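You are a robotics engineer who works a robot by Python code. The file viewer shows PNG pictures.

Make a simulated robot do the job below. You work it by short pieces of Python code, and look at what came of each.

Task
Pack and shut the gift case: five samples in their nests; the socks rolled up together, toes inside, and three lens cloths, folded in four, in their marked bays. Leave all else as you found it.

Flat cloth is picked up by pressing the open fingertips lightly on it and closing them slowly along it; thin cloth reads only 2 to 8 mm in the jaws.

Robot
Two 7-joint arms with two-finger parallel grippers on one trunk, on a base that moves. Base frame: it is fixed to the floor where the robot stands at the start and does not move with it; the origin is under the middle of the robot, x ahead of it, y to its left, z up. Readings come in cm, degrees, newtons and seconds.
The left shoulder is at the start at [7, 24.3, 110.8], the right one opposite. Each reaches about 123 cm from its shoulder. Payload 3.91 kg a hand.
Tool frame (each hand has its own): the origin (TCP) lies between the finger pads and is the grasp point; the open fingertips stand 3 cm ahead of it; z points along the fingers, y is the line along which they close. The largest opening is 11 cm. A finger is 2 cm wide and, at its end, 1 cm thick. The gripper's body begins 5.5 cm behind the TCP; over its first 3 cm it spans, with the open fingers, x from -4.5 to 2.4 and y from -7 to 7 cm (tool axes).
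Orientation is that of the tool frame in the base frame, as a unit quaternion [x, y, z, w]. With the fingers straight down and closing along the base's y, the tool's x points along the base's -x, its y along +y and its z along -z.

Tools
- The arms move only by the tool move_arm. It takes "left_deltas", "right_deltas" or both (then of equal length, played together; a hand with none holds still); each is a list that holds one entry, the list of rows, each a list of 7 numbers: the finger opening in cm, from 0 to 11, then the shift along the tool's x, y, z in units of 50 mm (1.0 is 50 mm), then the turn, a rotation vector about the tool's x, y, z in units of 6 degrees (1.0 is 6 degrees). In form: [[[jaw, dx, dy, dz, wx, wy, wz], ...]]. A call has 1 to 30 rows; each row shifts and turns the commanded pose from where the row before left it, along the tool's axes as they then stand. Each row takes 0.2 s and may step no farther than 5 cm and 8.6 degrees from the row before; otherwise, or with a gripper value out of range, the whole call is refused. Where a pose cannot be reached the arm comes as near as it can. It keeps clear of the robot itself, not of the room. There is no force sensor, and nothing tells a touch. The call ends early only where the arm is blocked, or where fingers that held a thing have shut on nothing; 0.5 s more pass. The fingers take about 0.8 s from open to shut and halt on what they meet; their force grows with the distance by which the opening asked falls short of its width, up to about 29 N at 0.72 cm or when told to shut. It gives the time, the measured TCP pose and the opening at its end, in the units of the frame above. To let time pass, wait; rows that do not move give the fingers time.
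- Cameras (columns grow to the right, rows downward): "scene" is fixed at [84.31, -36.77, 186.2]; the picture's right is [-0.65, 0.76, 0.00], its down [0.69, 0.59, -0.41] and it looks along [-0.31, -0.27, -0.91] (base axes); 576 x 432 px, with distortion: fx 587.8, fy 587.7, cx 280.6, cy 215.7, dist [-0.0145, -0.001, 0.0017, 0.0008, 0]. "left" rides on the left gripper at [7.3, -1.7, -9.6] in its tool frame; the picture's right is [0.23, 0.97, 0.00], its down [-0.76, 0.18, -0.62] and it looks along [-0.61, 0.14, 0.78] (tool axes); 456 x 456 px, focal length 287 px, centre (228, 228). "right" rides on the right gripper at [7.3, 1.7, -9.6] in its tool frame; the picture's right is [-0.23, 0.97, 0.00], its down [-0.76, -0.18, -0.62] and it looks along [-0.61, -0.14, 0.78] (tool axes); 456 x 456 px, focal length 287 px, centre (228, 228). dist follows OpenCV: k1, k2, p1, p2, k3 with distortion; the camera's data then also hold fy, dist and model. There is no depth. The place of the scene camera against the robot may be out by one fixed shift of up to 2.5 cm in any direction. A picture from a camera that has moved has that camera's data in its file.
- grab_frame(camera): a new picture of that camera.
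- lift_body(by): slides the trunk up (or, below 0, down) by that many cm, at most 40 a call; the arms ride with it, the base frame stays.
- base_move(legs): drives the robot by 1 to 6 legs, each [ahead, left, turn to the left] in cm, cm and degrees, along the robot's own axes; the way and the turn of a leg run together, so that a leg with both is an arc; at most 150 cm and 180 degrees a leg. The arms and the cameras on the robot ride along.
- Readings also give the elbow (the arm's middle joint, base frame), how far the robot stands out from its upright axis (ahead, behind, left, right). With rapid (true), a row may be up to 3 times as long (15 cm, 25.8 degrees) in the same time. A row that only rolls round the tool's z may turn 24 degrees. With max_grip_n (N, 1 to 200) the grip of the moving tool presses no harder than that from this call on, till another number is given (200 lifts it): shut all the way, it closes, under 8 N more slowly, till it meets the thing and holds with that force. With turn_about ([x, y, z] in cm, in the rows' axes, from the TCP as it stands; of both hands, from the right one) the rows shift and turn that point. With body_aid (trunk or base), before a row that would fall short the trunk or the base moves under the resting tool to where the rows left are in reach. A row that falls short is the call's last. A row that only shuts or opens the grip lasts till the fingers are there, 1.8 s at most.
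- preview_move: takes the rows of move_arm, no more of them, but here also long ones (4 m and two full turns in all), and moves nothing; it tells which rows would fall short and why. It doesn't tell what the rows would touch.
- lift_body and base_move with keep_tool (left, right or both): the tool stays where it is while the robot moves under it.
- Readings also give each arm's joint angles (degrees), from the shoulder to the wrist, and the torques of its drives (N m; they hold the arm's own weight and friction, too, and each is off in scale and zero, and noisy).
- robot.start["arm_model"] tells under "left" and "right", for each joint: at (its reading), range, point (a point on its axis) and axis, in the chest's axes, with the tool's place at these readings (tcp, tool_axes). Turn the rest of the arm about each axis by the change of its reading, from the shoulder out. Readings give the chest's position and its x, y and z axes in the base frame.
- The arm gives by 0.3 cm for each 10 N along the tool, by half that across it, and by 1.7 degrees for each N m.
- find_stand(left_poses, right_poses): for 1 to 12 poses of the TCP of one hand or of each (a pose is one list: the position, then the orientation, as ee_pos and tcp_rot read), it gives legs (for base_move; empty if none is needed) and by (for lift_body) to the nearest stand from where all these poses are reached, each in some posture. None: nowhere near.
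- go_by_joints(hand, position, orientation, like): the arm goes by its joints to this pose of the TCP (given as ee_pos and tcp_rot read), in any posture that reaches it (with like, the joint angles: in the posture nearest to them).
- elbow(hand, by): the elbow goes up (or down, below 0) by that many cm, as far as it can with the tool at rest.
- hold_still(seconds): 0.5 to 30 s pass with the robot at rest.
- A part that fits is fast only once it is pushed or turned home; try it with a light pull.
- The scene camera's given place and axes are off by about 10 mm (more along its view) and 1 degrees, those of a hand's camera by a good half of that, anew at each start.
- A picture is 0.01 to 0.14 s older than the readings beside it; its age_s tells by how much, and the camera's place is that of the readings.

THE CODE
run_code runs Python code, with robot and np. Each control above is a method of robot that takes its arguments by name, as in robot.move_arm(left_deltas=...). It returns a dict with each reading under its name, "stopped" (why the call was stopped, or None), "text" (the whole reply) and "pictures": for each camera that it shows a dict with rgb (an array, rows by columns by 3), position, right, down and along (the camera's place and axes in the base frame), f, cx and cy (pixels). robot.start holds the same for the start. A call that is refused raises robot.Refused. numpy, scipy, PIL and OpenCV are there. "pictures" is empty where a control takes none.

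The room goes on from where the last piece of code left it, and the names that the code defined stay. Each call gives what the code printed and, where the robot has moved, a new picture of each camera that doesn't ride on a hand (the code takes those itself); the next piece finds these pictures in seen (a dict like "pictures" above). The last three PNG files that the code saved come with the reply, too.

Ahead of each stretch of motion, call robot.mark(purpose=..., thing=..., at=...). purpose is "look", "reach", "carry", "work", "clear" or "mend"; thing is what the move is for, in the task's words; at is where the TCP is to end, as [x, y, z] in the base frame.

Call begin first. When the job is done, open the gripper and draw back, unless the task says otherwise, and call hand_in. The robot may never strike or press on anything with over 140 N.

Request:
begin()

```text
The code runs in /workdir/runs/start0.
time: 0.0
left_ee_pos: [70.49, -11.84, 122.87]
left_tcp_rot: [-0.001, 1.0, 0.0, -0.001]
left_finger_gap: 10.99
left_joint angles: [115.3, 16.1, -88.1, 90.3, -65.6, 98.2, -103.5]
left_joint torques: [43.03, -4.01, 16.28, -5.41, 0.74, -0.38, -0.42]
left_elbow: [54.8, 35.7, 133.5]
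right_ee_pos: [39.86, -60.64, 119.88]
right_tcp_rot: [0.0, 1.0, 0.0, -0.001]
right_finger_gap: 10.99
right_joint angles: [36.9, 130.4, -25.5, 123.4, 125.7, -86.8, 10.8]
right_joint torques: [-3.09, 28.88, 15.12, -7.63, -0.02, -0.07, 0.25]
right_elbow: [-10.6, -66.5, 139.8]
trunk travel left (down, up): [-55.3, 38.7]
robot x, y, heading: [-0.3, -0.17, 0.0]
stands out: [76.0, 27.0, 43.0, 76.0]
chest position: [0.69, -0.44, 110.68]
chest axes: [[1.0, 0.0002, -0.0062], [-0.0002, 1.0, 0.0039], [0.0062, -0.0039, 1.0]]
at 0 s; pictures: scene
```

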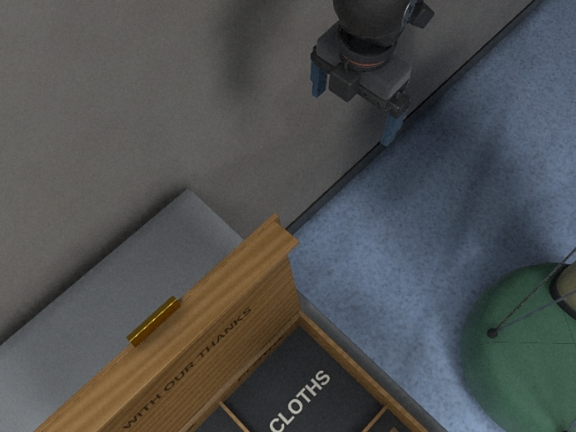

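```python
from PIL import Image
import json
print(robot.start.keys())
print({k:v for k,v in robot.start.items() if k not in ('pictures','text')})
for c in ['left','right','scene']:
    r=robot.grab_frame(camera=c)
    p=r['pictures'][c]
    print(c,{k:v for k,v in p.items() if k!='rgb'})
    Image.fromarray(p['rgb']).resize((p['rgb'].shape[1]*2,p['rgb'].shape[0]*2),Image.LANCZOS).save(f'{c}.png')
```

```text
dict_keys(['stopped', 'text', 'time', 'left_ee_pos', 'left_tcp_rot', 'left_finger_gap', 'left_joint angles', 'left_joint torques', 'left_elbow', 'right_ee_pos', 'right_tcp_rot', 'right_finger_gap', 'right_joint angles', 'right_joint torques', 'right_elbow', 'trunk travel left (down, up)', 'robot x, y, heading', 'stands out', 'chest position', 'chest axes', 'pictures', 'arm_model'])
{'stopped': None, 'time': 0.0, 'left_ee_pos': [70.49, -11.84, 122.87], 'left_tcp_rot': [-0.001, 1.0, 0.0, -0.001], 'left_finger_gap': 10.99, 'left_joint angles': [115.3, 16.1, -88.1, 90.3, -65.6, 98.2, -103.5], 'left_joint torques': [43.03, -4.01, 16.28, -5.41, 0.74, -0.38, -0.42], 'left_elbow': [54.8, 35.7, 133.5], 'right_ee_pos': [39.86, -60.64, 119.88], 'right_tcp_rot': [0.0, 1.0, 0.0, -0.001], 'right_finger_gap': 10.99, 'right_joint angles': [36.9, 130.4, -25.5, 123.4, 125.7, -86.8, 10.8], 'right_joint torques': [-3.09, 28.88, 15.12, -7.63, -0.02, -0.07, 0.25], 'right_elbow': [-10.6, -66.5, 139.8], 'trunk travel left (down, up)': [-55.3, 38.7], 'robot x, y, heading': [-0.3, -0.17, 0.0], 'stands out': [76.0, 27.0, 43.0, 76.0], 'chest position': [0.69, -0.44, 110.68], 'chest axes': [[1.0, 0.0002, -0.0062], [-0.0002, 1.0, 0.0039], [0.0062, -0.0039, 1.0]], 'arm_model': {'left': {'at': [115.34, 16.1, -88.06, 90.28, -65.61, 98.23, -103.45], 'range': [[-66.0, 170.0], [-23.0, 147.0], [-147.0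, 147.0], [2.0, 144.0], [-164.0, 164.0], [-115.0, 115.0], [-172.0, 172.0]], 'point': [[6.31, 16.02, 0.05], [6.31, 24.69, 0.02], [20.36, 29.21, 6.76], [54.01, 36.21, 23.06], [60.91, 21.87, 27.04], [68.74, -10.75, 32.21], [68.8, -10.79, 26.71]], 'axis': [[0.0, -1.0, 0.0039], [-0.4335, 0.0036, 0.9011], [-0.8658, -0.2789, -0.4154], [0.4418, -0.0361, -0.8964], [-0.2308, 0.961, -0.1524], [0.972, 0.2348, 0.0089], [-0.0108, 0.0071, 0.9999]], 'slides': [False, False, False, False, False, False, False], 'tcp': [68.95, -10.88, 13.21], 'tool_axes': [[-0.9999, -0.0022, -0.0108], [-0.0022, 1.0, -0.0071], [0.0108, -0.0071, -0.9999]]}, 'right': {'at': [36.93, 130.39, -25.49, 123.39, 125.71, -86.84, 10.76], 'range': [[-66.0, 170.0], [-23.0, 147.0], [-147.0, 147.0], [2.0, 144.0], [-164.0, 164.0], [-115.0, 115.0], [-172.0, 172.0]], 'point': [[6.31, -15.15, 0.17], [6.31, -23.81, 0.21], [-0.06, -36.14, 8.62], [-11.52, -65.92, 29.32], [4.82, -65.87, 30.78], [38.13, -59.55, 29.23], [38.19, -59.59, 23.73]], 'axis': [[0.0, -1.0, 0.0039], [-0.7957, -0.0024, -0.6057], [-0.3925, -0.7596, 0.5186], [-0.0741, 0.5881, 0.8054], [0.9814, 0.1862, -0.0457], [0.1868, -0.9823, 0.0097], [0.011, -0.0078, -0.9999]], 'slides': [False, False, False, False, False, False, False], 'tcp': [38.34, -59.7, 10.23], 'tool_axes': [[-0.9999, -0.0003, -0.011], [-0.0002, 1.0, -0.0078], [0.011, -0.0078, -0.9999]]}}}
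left {'position': array([ 63.26, -13.53, 132.41]), 'right': array([-2.293e-01,  9.734e-01,  4.000e-04]), 'down': array([0.7616, 0.1792, 0.6228]), 'along': array([ 0.6062,  0.1431, -0.7823]), 'f': 286.9, 'cx': 228.0, 'cy': 228.0, 'age_s': 0.021}
right {'position': array([ 32.72, -58.93, 129.48]), 'right': array([ 2.271e-01,  9.738e-01, -6.000e-04]), 'down': array([ 0.7618, -0.1772,  0.6231]), 'along': array([ 0.6067, -0.142 , -0.7821]), 'f': 286.9, 'cx': 228.0, 'cy': 228.0, 'age_s': 0.038}
scene {'position': array([ 84.31, -36.77, 186.2 ]), 'right': array([-0.6496,  0.7603,  0.    ]), 'down': array([ 0.692 ,  0.5913, -0.4141]), 'along': array([-0.3148, -0.269 , -0.9102]), 'f': 587.8, 'cx': 280.6, 'cy': 215.7, 'fy': 587.7, 'dist': array([-0.0145, -0.001 ,  0.0017,  0.0008,  0.    ]), 'model': 'radial', 'age_s': 0.057}
at 0 s; pictures: left.png, right.png, scene.png
```

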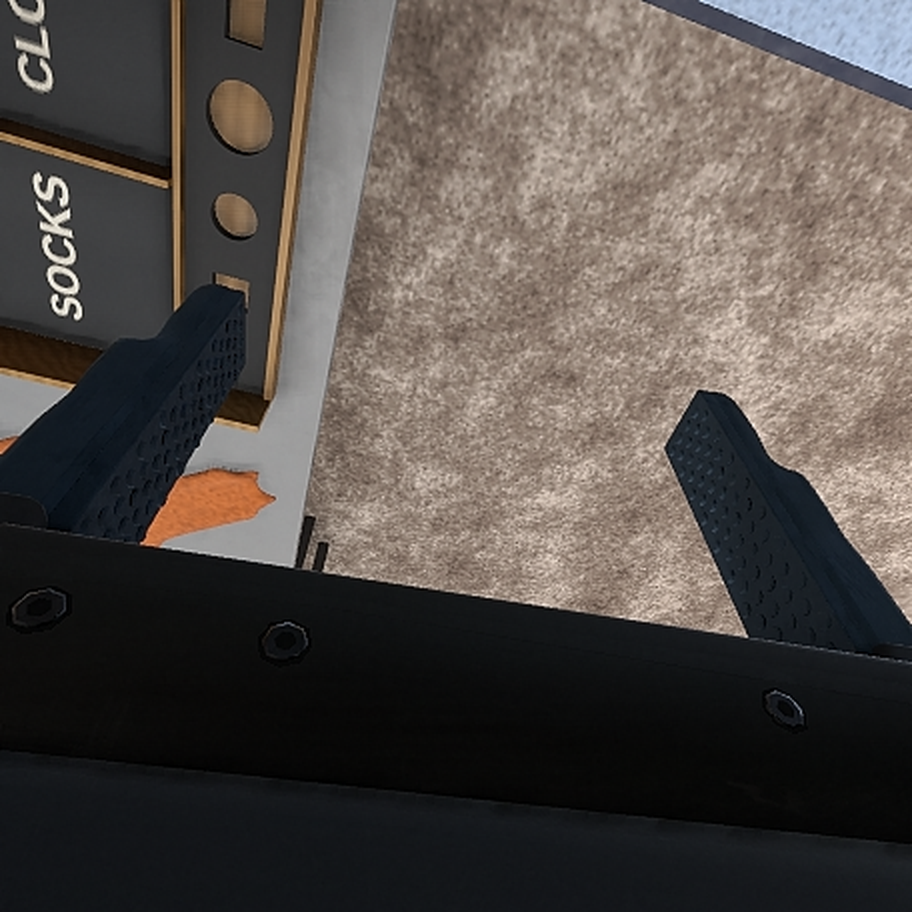

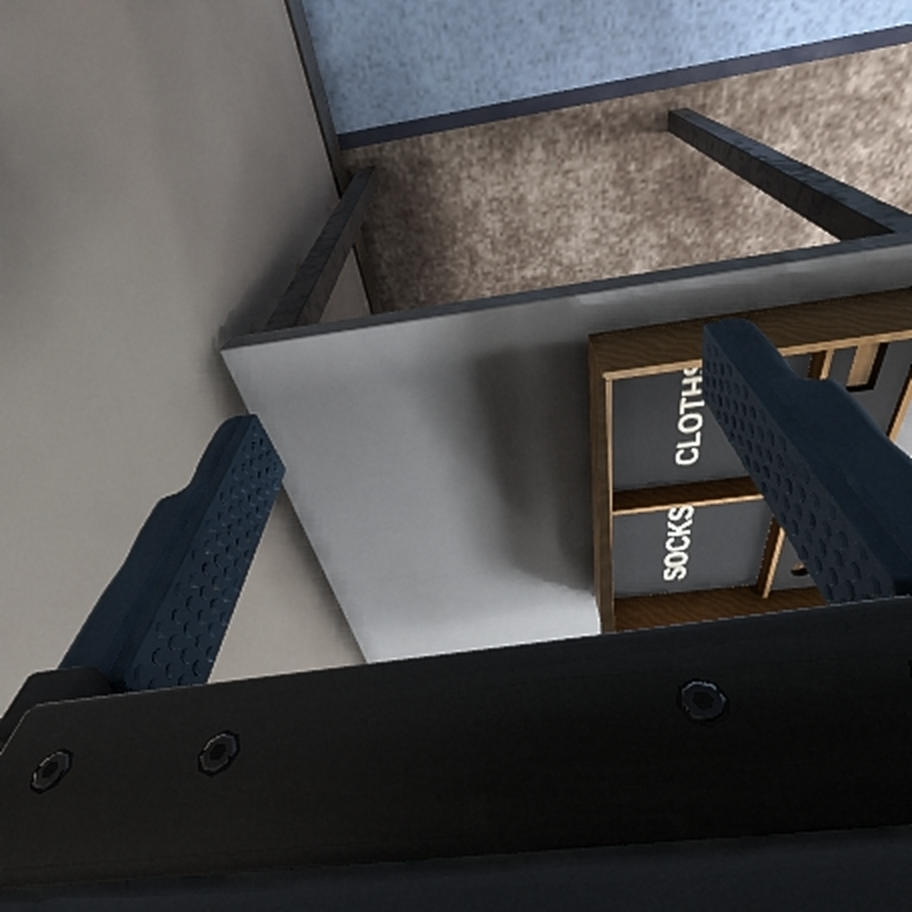

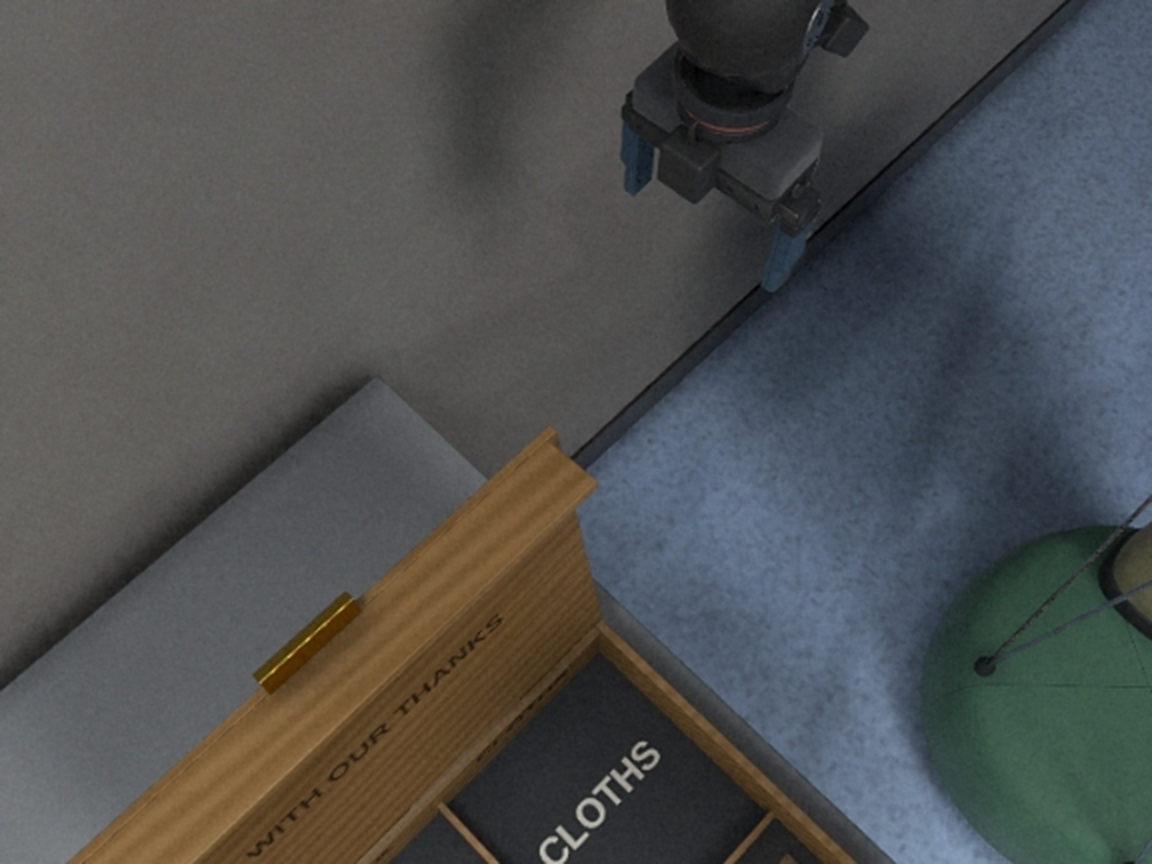

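```python
import cv2
from scipy.spatial.transform import Rotation as Rot
P0={c:robot.grab_frame(camera=c)['pictures'][c] for c in ['left','right','scene']}
def ray(p,u,v):
    if 'dist' in p and p.get('dist') is not None:
        K=np.array([[p['f'],0,p['cx']],[0,p.get('fy',p['f']),p['cy']],[0,0,1]])
        x,y=cv2.undistortPoints(np.array([[[u,v]]],float),K,np.array(p['dist'],float))[0,0]
    else:
        x=(u-p['cx'])/p['f']; y=(v-p['cy'])/p['f']
    d=np.array(p['along'])+x*np.array(p['right'])+y*np.array(p['down'])
    return np.array(p['position'],float), d/np.linalg.norm(d)
def onz(p,u,v,z):
    o,d=ray(p,u,v); return o+d*(z-o[2])/d[2]
def tri(*obs):
    A=np.zeros((3,3));b=np.zeros(3);rs=[]
    for p,u,v in obs:
        o,d=ray(p,u,v);M=np.eye(3)-np.outer(d,d);A+=M;b+=M@o;rs.append((o,M))
    X=np.linalg.solve(A,b)
    return X.round(2),[round(float(np.linalg.norm(M@(X-o))),2) for o,M in rs]
def proj(p,X):
    X=np.atleast_2d(np.array(X,float))-np.array(p['position'])
    z=X@np.array(p['along']);x=X@np.array(p['right'])/z;y=X@np.array(p['down'])/z
    if 'dist' in p and p.get('dist') is not None:
        k1,k2,p1,p2,k3=p['dist'];r2=x*x+y*y;s=1+k1*r2+k2*r2*r2+k3*r2**3
        x,y=x*s+2*p1*x*y+p2*(r2+2*x*x), y*s+p1*(r2+2*y*y)+2*p2*x*y
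    return np.stack([p['cx']+p['f']*x,p['cy']+p.get('fy',p['f'])*y],-1)
S,L,R=P0['scene'],P0['left'],P0['right']
print('table corner',tri((S,189,189),(R,111,174)))
print('case corner',tri((S,301,312),(R,297,171)))
print('divider/back',tri((S,221,403),(R,306,256)))
print('divider/front',tri((L,86,92),(R,383,248)))
for z in [70,75,80]:
    print(z,'L table edge',onz(L,197,0,z).round(1),onz(L,148,281,z).round(1),'R edge',onz(R,111,174,z).round(1),onz(R,456,122,z).round(1),onz(R,184,331,z).round(1))
print('floor',onz(R,168,70,0),onz(R,335,62,0),onz(R,185,88,0),onz(L,152,258,0),onz(L,162,272,0),onz(L,320,0,0),onz(L,456,55,0))
```

```text
table corner (array([ 54.25, -87.89,  77.19]), [0.39, 0.39])
case corner (array([ 60.13, -52.28,  80.91]), [0.19, 0.19])
divider/back (array([ 81.43, -52.26,  82.27]), [0.25, 0.25])
divider/front (array([ 81.34, -34.49,  81.9 ]), [1.5, 1.5])
70 L table edge [ 64.5 -18.6  70. ] [139.1 -22.4  70. ] R edge [ 57.2 -92.4  70. ] [ 62.4 -18.   70. ] [122.8 -96.7  70. ]
75 L table edge [ 64.4 -18.2  75. ] [133.  -21.7  75. ] R edge [ 55.2 -89.6  75. ] [ 59.9 -21.4  75. ] [115.2 -93.6  75. ]
80 L table edge [ 64.3 -17.8  80. ] [126.9 -21.   80. ] R edge [ 53.1 -86.8  80. ] [ 57.4 -24.9  80. ] [107.6 -90.4  80. ]
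floor [ 48.79350692 -87.4776032    0.        ] [ 61.11430235 -22.25516195   0.        ] [ 56.67391733 -82.95051632   0.        ] [201.07821446 -31.25452625   0.        ] [212.80230185 -23.81305243   0.        ] [55.73553331 18.90385119  0.        ] [59.22567335 78.96659191  0.        ]
at 0 s; pictures: none, as the robot has not moved
```

```python
from PIL import ImageDraw
def topview(p,z,x0,x1,y0,y1,s=8,grid=10,name=None):
    # view as from a robot facing -y: picture right = -x, picture up = -y
    W=int((x1-x0)*s);H=int((y1-y0)*s)
    xs=x1-(np.arange(W)+.5)/s; ys=y0+(np.arange(H)+.5)/s
    X,Y=np.meshgrid(xs,ys)
    Pn=np.stack([X.ravel(),Y.ravel(),np.full(X.size,z)],1)
    uv=proj(p,Pn).astype(np.float32)
    bad=((Pn-p['position'])@p['along'])<1
    uv[bad]=-10
    im=cv2.remap(p['rgb'],uv[:,0].reshape(H,W)-0.5,uv[:,1].reshape(H,W)-0.5,cv2.INTER_CUBIC)
    im=Image.fromarray(im)
    if grid:
        d=ImageDraw.Draw(im,'RGBA')
        for x in np.arange(np.ceil(x0/grid)*grid,x1+1e-6,grid):
            u=(x1-x)*s; d.line([(u,0),(u,H)],fill=(0,255,255,60)); d.text((u+2,2),f'{x:g}',fill=(255,255,0))
        for y in np.arange(np.ceil(y0/grid)*grid,y1+1e-6,grid):
            v=(y-y0)*s; d.line([(0,v),(W,v)],fill=(0,255,255,60)); d.text((2,v+2),f'{y:g}',fill=(255,255,0))
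    if name: im.save(name)
    return im
topview(L,76,50,160,-70,0,10,name='a.png')
topview(R,81,45,130,-95,-10,10,name='b.png')
def onx(p,u,v,x):
    o,d=ray(p,u,v); return o+d*(x-o[0])/d[0]
def ony(p,u,v,y):
    o,d=ray(p,u,v); return o+d*(y-o[1])/d[1]
print(onx(S,276,214,59.5),onx(S,298,242,59.5))
print(onx(S,178,300,77),onx(S,130,343,84))
```

```text
[ 59.5        -58.78974191 113.85147117] [ 59.5        -54.78363833 110.17125479]
[ 77.         -59.47247678 116.76121055] [ 84.          18.91111252 351.91344748]
at 0 s; pictures: a.png, b.png
```

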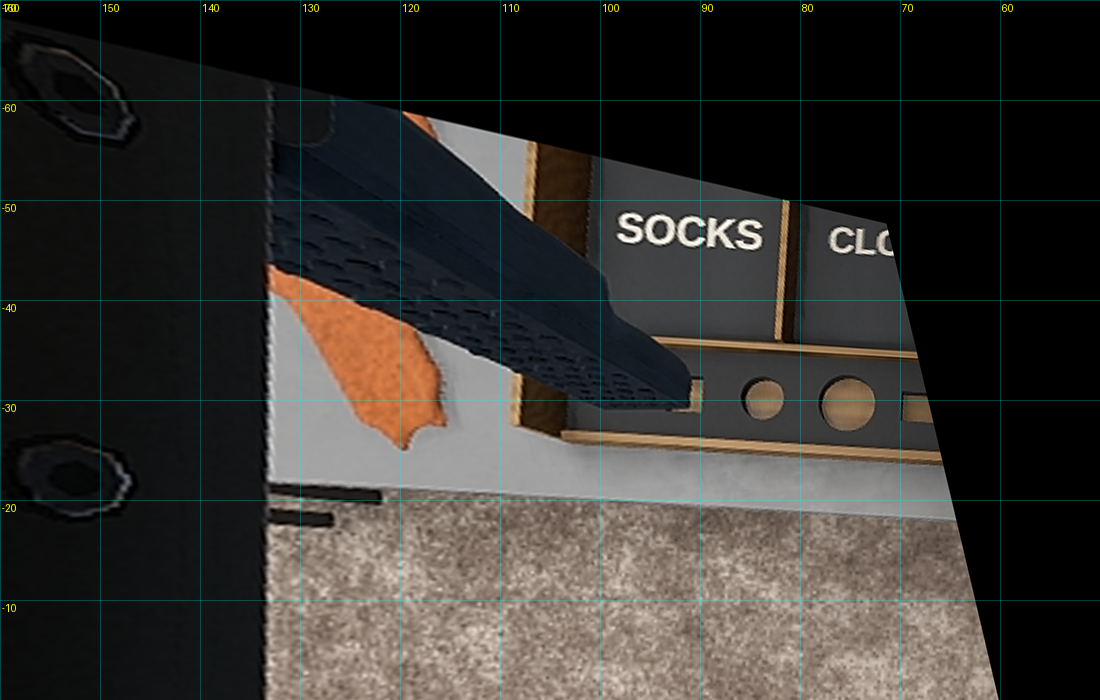

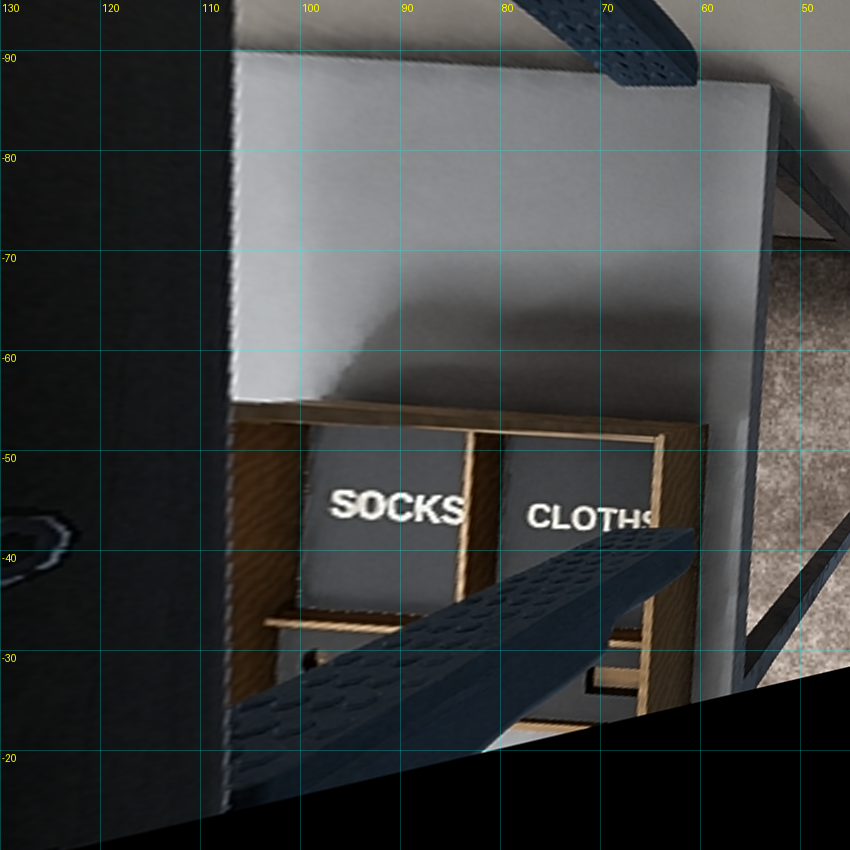

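```python
state={}
def upd(r):
    for k,v in r.items():
        if k not in ('pictures','text'): state[k]=v
    return r
upd(robot.start)
def leg_to(x,y,h):
    x0,y0,h0=state['robot x, y, heading']
    a=np.radians(h0);d=np.array([[np.cos(a),np.sin(a)],[-np.sin(a),np.cos(a)]])@np.array([x-x0,y-y0])
    t=np.radians(h-h0)
    if abs(t)<1e-6: v=d
    else:
        V=np.array([[np.sin(t),-(1-np.cos(t))],[1-np.cos(t),np.sin(t)]])/t
        v=np.linalg.solve(V,d)
    return [float(v[0]),float(v[1]),float(h-h0)]
PICS={}
def snap(c,key=None,sc=2,save=True):
    r=robot.grab_frame(camera=c);p=r['pictures'][c]
    if key: PICS[key]=p
    if save: Image.fromarray(p['rgb']).resize((p['rgb'].shape[1]*sc,p['rgb'].shape[0]*sc),Image.LANCZOS).save(f'{c}.png')
    return p
PICS.update({'S0':S,'L0':L,'R0':R})
leg=leg_to(133,25,-93);print(leg)
robot.mark(purpose='look',thing='samples, socks and lens cloths on the table',at=[118,-45,123])
r=upd(robot.base_move(legs=[leg]));print(r['text'])
snap('left','L1');snap('right','R1')
```

```text
[82.23475548452966, 127.56825957899817, -93.0]
Traceback (most recent call last):
  File "code4", line 25, in <module>
    r=upd(robot.base_move(legs=[leg]));print(r['text'])
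          ~~~~~~~~~~~~~~~^^^^^^^^^^^^
Refused: leg 1 is longer than a leg can be; nothing moved
at 0 s; pictures: scene
```

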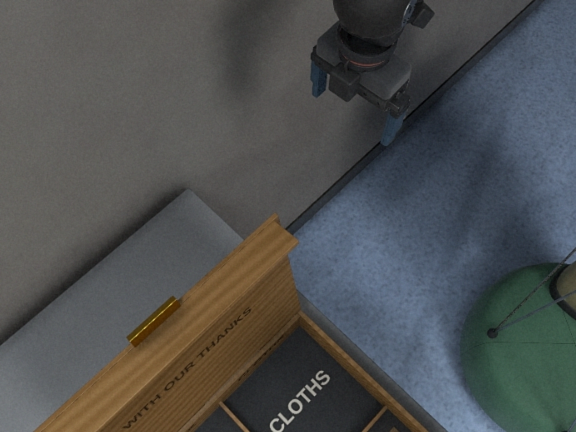

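```python
h=[v/2 for v in leg]
r=upd(robot.base_move(legs=[h,h]));print(r['text'])
snap('left','L1');snap('right','R1')
```

```text
time: 7.7
left_ee_pos: [118.25, -45.53, 122.89]
left_tcp_rot: [0.724, 0.69, 0.001, 0.0]
left_finger_gap: 10.99
left_joint angles: [115.4, 15.9, -88.1, 90.2, -65.5, 98.3, -103.3]
left_joint torques: [43.31, -2.64, 15.29, -4.59, 0.61, -0.71, -0.43]
left_elbow: [166.4, -32.3, 133.6]
right_ee_pos: [71.03, -12.56, 119.88]
right_tcp_rot: [0.724, 0.69, 0.001, 0.0]
right_finger_gap: 10.99
right_joint angles: [37.2, 130.4, -25.8, 123.3, 125.7, -86.9, 10.5]
right_joint torques: [-2.66, 28.17, 15.54, -7.79, 0.01, 0.03, 0.43]
right_elbow: [67.7, 38.2, 139.7]
trunk travel left (down, up): [-55.3, 38.7]
robot x, y, heading: [134.07, 24.27, -92.7]
stands out: [76.0, 27.0, 43.0, 76.0]
chest position: [133.26, 23.5, 110.68]
chest axes: [[-0.0492, -0.9988, -0.0068], [0.9988, -0.0492, 0.0029], [-0.0032, -0.0066, 1.0]]
cut short: leg 1, 2
at 8 s; pictures: scene, left.png, right.png
```

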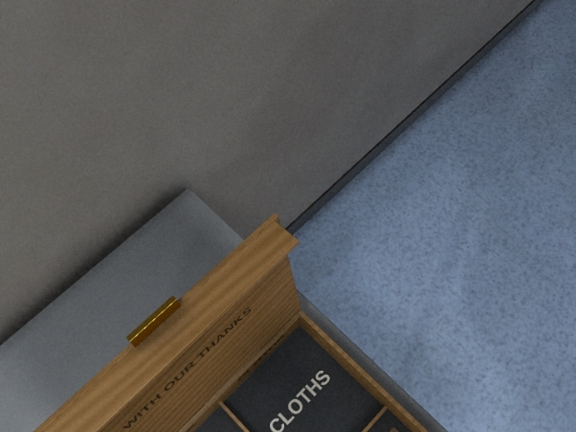

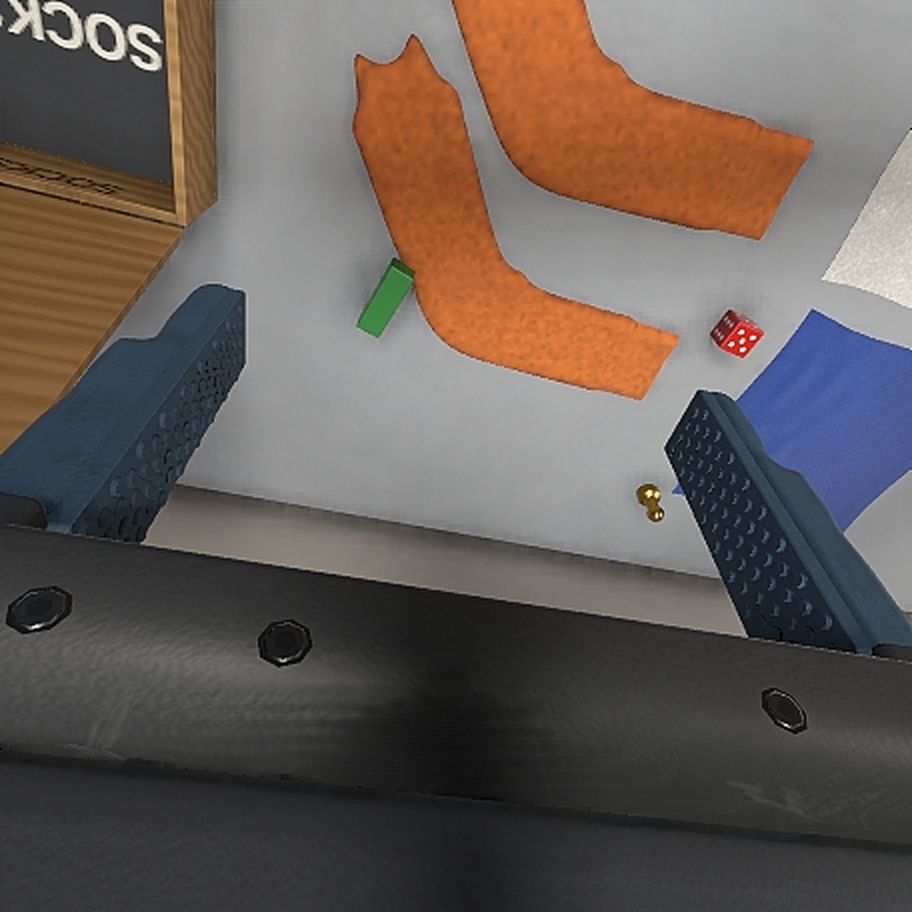

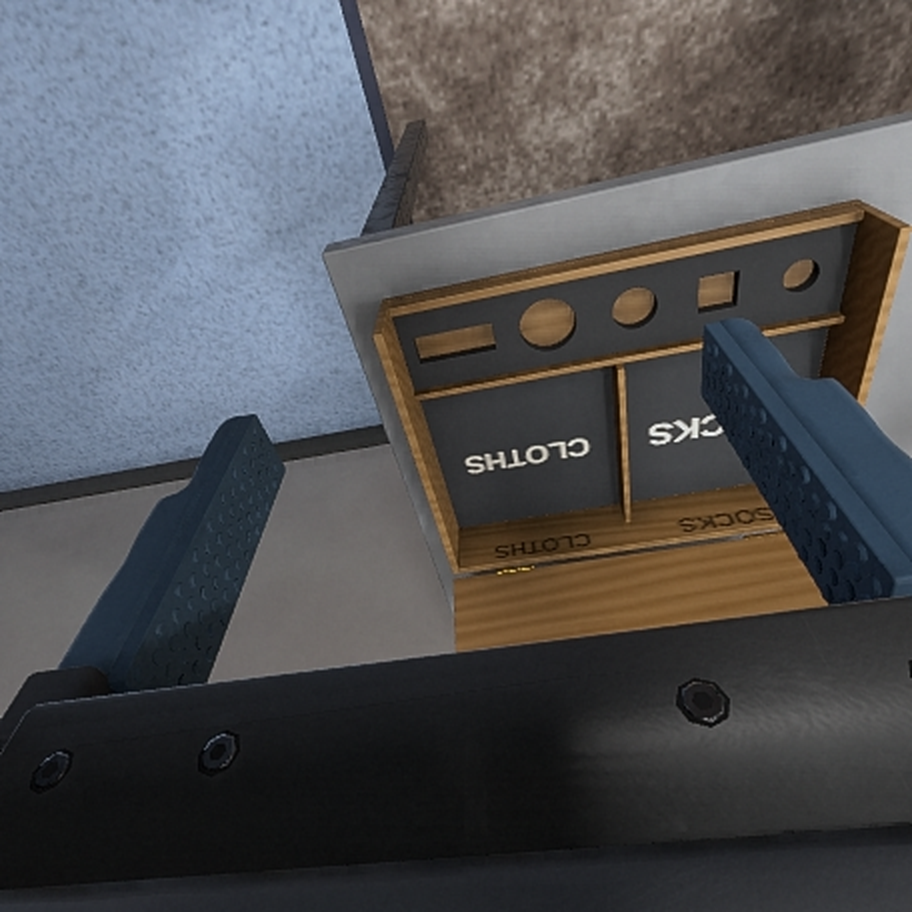

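```python
L1,R1=PICS['L1'],PICS['R1']
print('table corner front', tri((R1,162,127),(R,456,122)))
print('nest big', tri((R1,274,162),(L,120,58)))
print('nest mid', tri((R1,317,153.5),(L,117.5,108)))
print('CLOTHS C', tri((R1,290,224),(S,276,424),(L,18,39)))
print('case back left top', tri((L1,91,113),(R,301,316)))
topview(L1,76,90,180,-100,-30,12,name='a.png')
topview(R1,79,50,115,-60,-15,16,name='b.png',grid=5)
```

```text
table corner front (array([ 57.93, -20.93,  76.2 ]), [1.91, 1.91])
nest big (array([ 74.24, -28.16,  83.28]), [0.84, 0.84])
nest mid (array([ 81.43, -28.31,  83.96]), [0.8, 0.8])
CLOTHS C (array([ 76.21, -43.69,  81.12]), [1.1, 1.75, 1.27])
case back left top (array([ 98.54, -55.36,  86.25]), [0.21, 0.21])
at 8 s; pictures: a.png, b.png
```

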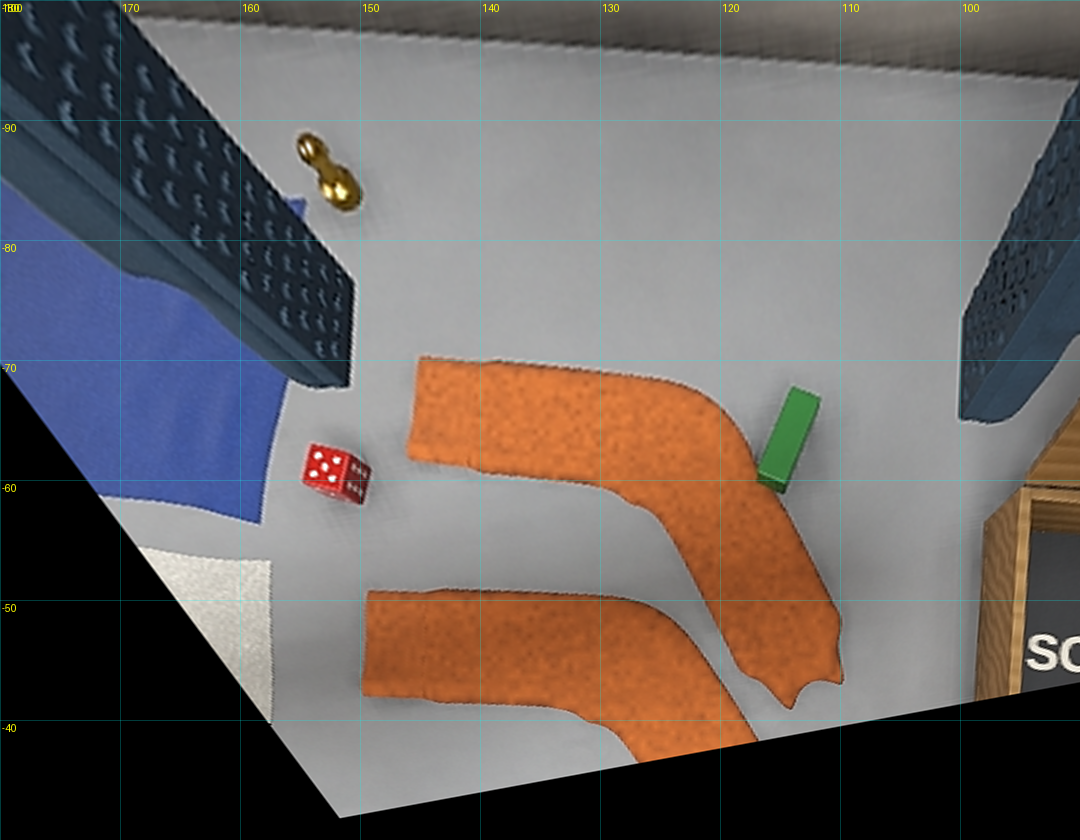

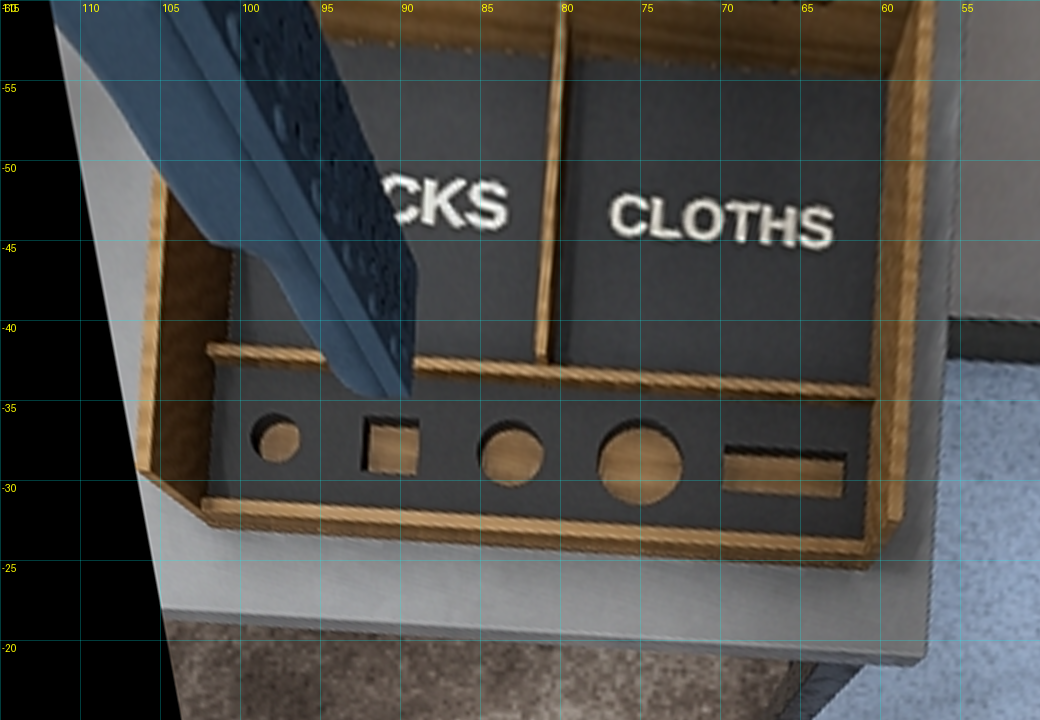

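```python
from scipy.spatial.transform import Slerp
def Rd(yaw,pitch=0,roll=0):
    """fingers down; camera looks toward heading yaw (deg); pitch>0 tips the fingers toward that heading; roll about tool x"""
    base=Rot.from_quat([0,1,0,0])
    return Rot.from_euler('z',yaw,degrees=True)*Rot.from_euler('y',-pitch,degrees=True)*base*Rot.from_euler('x',roll,degrees=True)
CMD={}
def meas(h): return np.array(state[h+'_ee_pos'],float),Rot.from_quat(state[h+'_tcp_rot'])
def sync(h=None):
    for k in ([h] if h else ['left','right']):
        p,q=meas(k); CMD[k]=[p,q,CMD[k][2] if k in CMD else 11.0]
sync()
def W(p=None,R=None,jaw=None,v=4.5,w=8.0,n=None,blend=0):
    return dict(p=None if p is None else np.array(p,float),R=R,jaw=jaw,v=v,w=w,n=n,blend=blend)
def poses(h,wps,start=None):
    """list of (p,R,jaw) per row, through waypoints; blend = corner radius in cm"""
    p,q,j=start if start is not None else CMD[h]
    nodes=[(p,q,j)];ws=[]
    for w in wps:
        p=w['p'] if w['p'] is not None else p; q=w['R'] if w['R'] is not None else q; j=w['jaw'] if w['jaw'] is not None else j
        nodes.append((p,q,j));ws.append(w)
    def seg(i,t):
        a,b=nodes[i],nodes[i+1]
        rv=(a[1].inv()*b[1]).as_rotvec()
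        return a[0]+(b[0]-a[0])*t, a[1]*Rot.from_rotvec(rv*t), a[2]+(b[2]-a[2])*t
    Ls=[np.linalg.norm(nodes[i+1][0]-nodes[i][0]) for i in range(len(ws))]
    cost=[ws[i]['n'] if ws[i]['n'] else max(Ls[i]/ws[i]['v'],np.degrees((nodes[i][1].inv()*nodes[i+1][1]).magnitude())/ws[i]['w'],1e-3) for i in range(len(ws))]
    out=[];i=0
    while i<len(ws):
        k=i
        while k<len(ws)-1 and ws[k]['blend']>0: k+=1
        cs=np.concatenate([[0],np.cumsum(cost[i:k+1])]);N=max(1,int(np.ceil(cs[-1]-1e-6)))
        for s in np.arange(1,N+1)*cs[-1]/N:
            m=min(np.searchsorted(cs,s-1e-9)-1,k-i);m=max(m,0);t=(s-cs[m])/cost[i+m];g=i+m
            P,Q,J=seg(g,t)
            for c in (g-1,g):
                if c>=i and c<k:
                    r=min(ws[c]['blend'],Ls[c]*.5,Ls[c+1]*.5)
                    if r<=1e-6: continue
                    d=t*Ls[g] if c==g-1 else -(1-t)*Ls[g]
                    if abs(d)<r:
                        u=(d+r)/(2*r);C=nodes[c+1][0]
                        A=C+(nodes[c][0]-C)*r/Ls[c];B=C+(nodes[c+2][0]-C)*r/Ls[c+1]
                        P=(1-u)**2*A+2*u*(1-u)*C+u*u*B
            out.append((P,Q,J))
        i=k+1
    return out
def torows(start,ps):
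    p,q,_=start;rows=[]
    for P,Q,J in ps:
        d=q.inv().apply(P-p)/5; w=np.degrees((q.inv()*Q).as_rotvec())/6
        rows.append([float(np.clip(J,0,11))]+[float(x) for x in d]+[float(x) for x in w]);p,q=P,Q
    return rows
def brief(r,hs=('left','right')):
    for h in hs:
        p,q=meas(h)
        print(f"t={r['time']} {h}: pos {p} err {(p-CMD[h][0]).round(2)} rot err {np.degrees((CMD[h][1].inv()*q).as_rotvec()).round(1)} gap {r[h+'_finger_gap']} elbow {r[h+'_elbow']} q {r[h+'_joint angles']}")
    if r['stopped']: print('STOPPED',r['stopped'],'\n',r['text'])
def play(left=None,right=None,quiet=False,**kw):
    ps={h:list(x) for h,x in (('left',left),('right',right)) if x}
    n=max(len(x) for x in ps.values())
    for h in ps: ps[h]+= [ps[h][-1]]*(n-len(ps[h]))
    nch=int(np.ceil(n/30));edges=[int(round(k*n/nch)) for k in range(nch+1)]
    for a,b in zip(edges[:-1],edges[1:]):
        args={h+'_deltas':[torows(CMD[h],ps[h][a:b])] for h in ps}
        r=upd(robot.move_arm(**args,**kw))
        for h in ps: CMD[h]=list(ps[h][b-1])
        short=[l for l in r['text'].split('\n') if 'short' in l or 'block' in l]
        if r['stopped'] or short:
            brief(r,ps.keys());print(short)
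            for h in ps: sync(h)
            return r
    if not quiet: brief(r,ps.keys())
    return r
def go(h,*wps,**kw): return play(**{h:poses(h,wps)},**kw)
def prev(h,ps,start=None):
    rows=torows(start or CMD[h],ps)
    if len(rows)>30:
        idx=np.unique(np.round(np.linspace(0,len(ps)-1,30)).astype(int));rows=torows(start or CMD[h],[ps[i] for i in idx])
    r=robot.preview_move(**{h+'_deltas':[rows]});return r['text']
print(Rd(-92.7).as_quat())
ps=poses('left',[W([166,-24,127],Rd(-90,-4))])
print(len(ps),prev('left',ps))
```

```text
[0.72356978 0.69025124 0.         0.        ]
12 every row is in reach
at 8 s; pictures: scene
```

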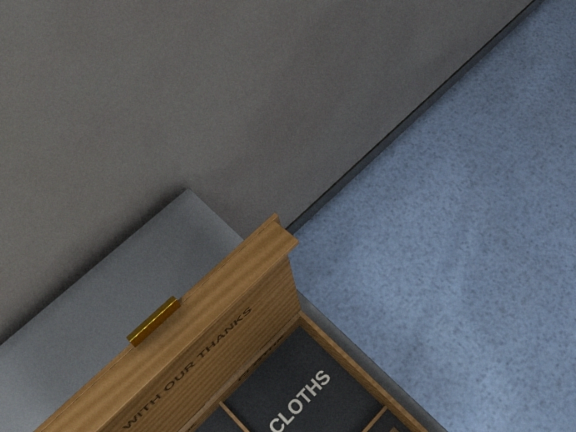

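```python
robot.mark(purpose='look',thing='lens cloths and samples',at=[168,-32,127])
go('left',W([168,-32,127],Rd(-98,0)))
L2=snap('left','L2')
topview(L2,79,115,220,-100,-15,10,name='a.png')
```

```text
t=11.3 left: pos [168.18 -31.81 127.13] err [0.18 0.19 0.13] rot err [ 0.1 -0.1 -0.1] gap 10.99 elbow [205.2, -5.7, 124.2] q [124.2, 68.1, -86.2, 117.7, -60.4, 114.0, -128.4]
at 11 s; pictures: scene, left.png, a.png
```

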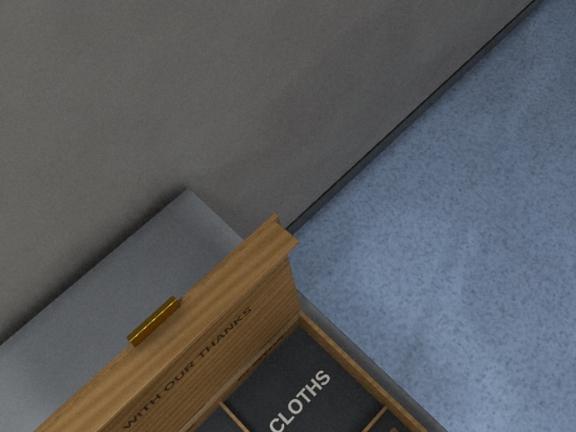

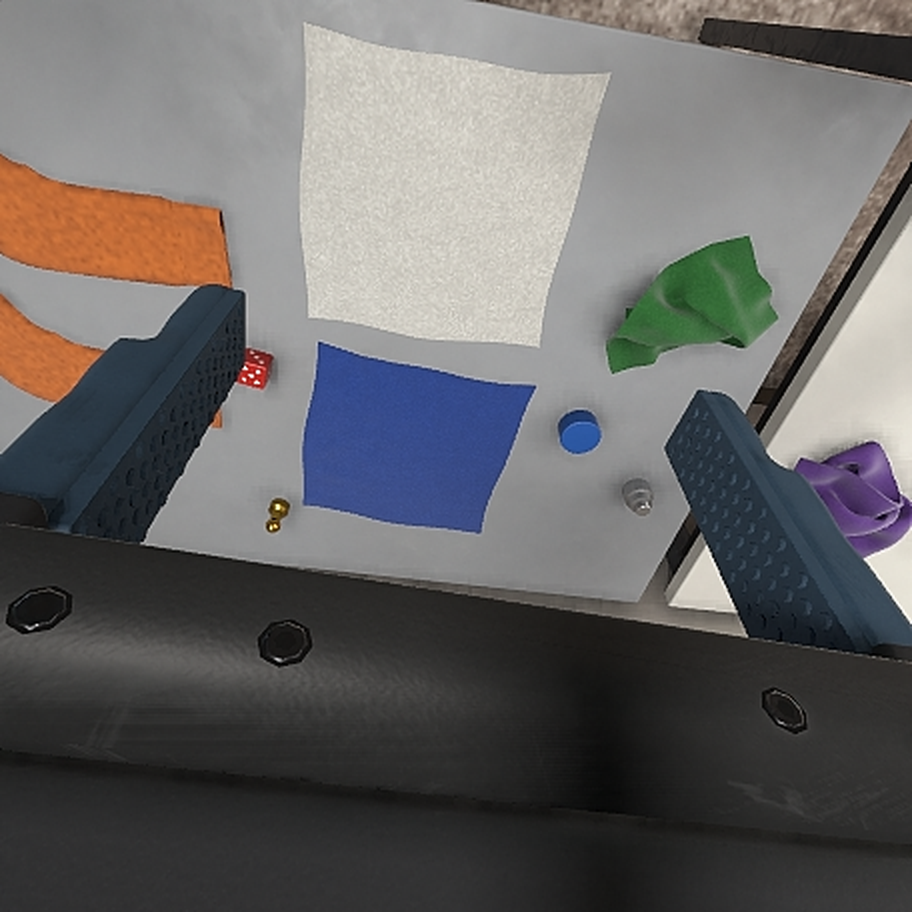

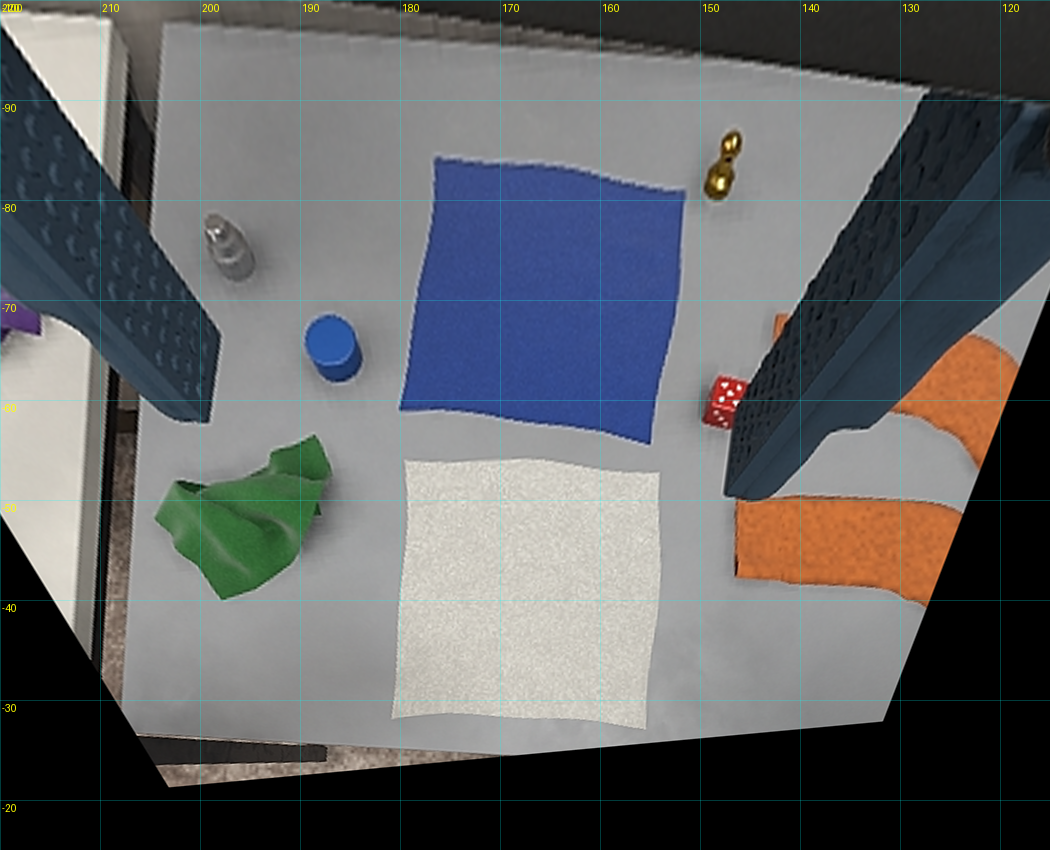

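```python
def crop(p,u0,v0,u1,v1,s=6,name=None,ticks=10,gain=1.0):
    im=Image.fromarray(np.clip(p['rgb'].astype(float)*gain,0,255).astype(np.uint8)).crop((u0,v0,u1,v1)).resize(((u1-u0)*s,(v1-v0)*s),Image.BICUBIC)
    d=ImageDraw.Draw(im,'RGBA')
    if ticks:
        for u in range(int(np.ceil(u0/ticks))*ticks,u1,ticks):
            d.line([((u-u0)*s,0),((u-u0)*s,im.size[1])],fill=(0,255,255,45));d.text(((u-u0)*s+2,2),str(u),fill=(255,255,0))
        for v in range(int(np.ceil(v0/ticks))*ticks,v1,ticks):
            d.line([(0,(v-v0)*s),(im.size[0],(v-v0)*s)],fill=(0,255,255,45));d.text((2,(v-v0)*s+2),str(v),fill=(255,255,0))
    if name: im.save(name)
    return im
print('blue c1',tri((L1,406.5,154.7),(L2,159.5,171)))
print('blue c2',tri((L1,336,246.5),(L2,151.7,252)))
print('white c',tri((L1,411,139),(L2,154.5,158.5)))
print('sock cuff',tri((L1,407,70.5),(L2,111,104.5)))
print('sock cuff',tri((L1,321,200),(L2,110.5,214)))
print('pawn top',tri((L1,327.5,257),(L2,136.5,263)))
crop(L2,270,100,456,300,5,'a.png',ticks=0)
crop(L2,100,150,200,280,8,'b.png')
crop(L1,300,130,420,270,7,'c.png')
```

```text
blue c1 (array([155.3 , -54.95,  80.21]), [0.05, 0.05])
blue c2 (array([151.76, -79.93,  80.01]), [0.17, 0.17])
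white c (array([154.41, -52.02,  80.22]), [0.02, 0.02])
sock cuff (array([147.1 , -41.73,  80.46]), [0.02, 0.02])
sock cuff (array([142.85, -67.64,  80.35]), [0.09, 0.09])
pawn top (array([148.59, -80.39,  83.91]), [0.1, 0.1])
at 11 s; pictures: a.png, b.png, c.png
```

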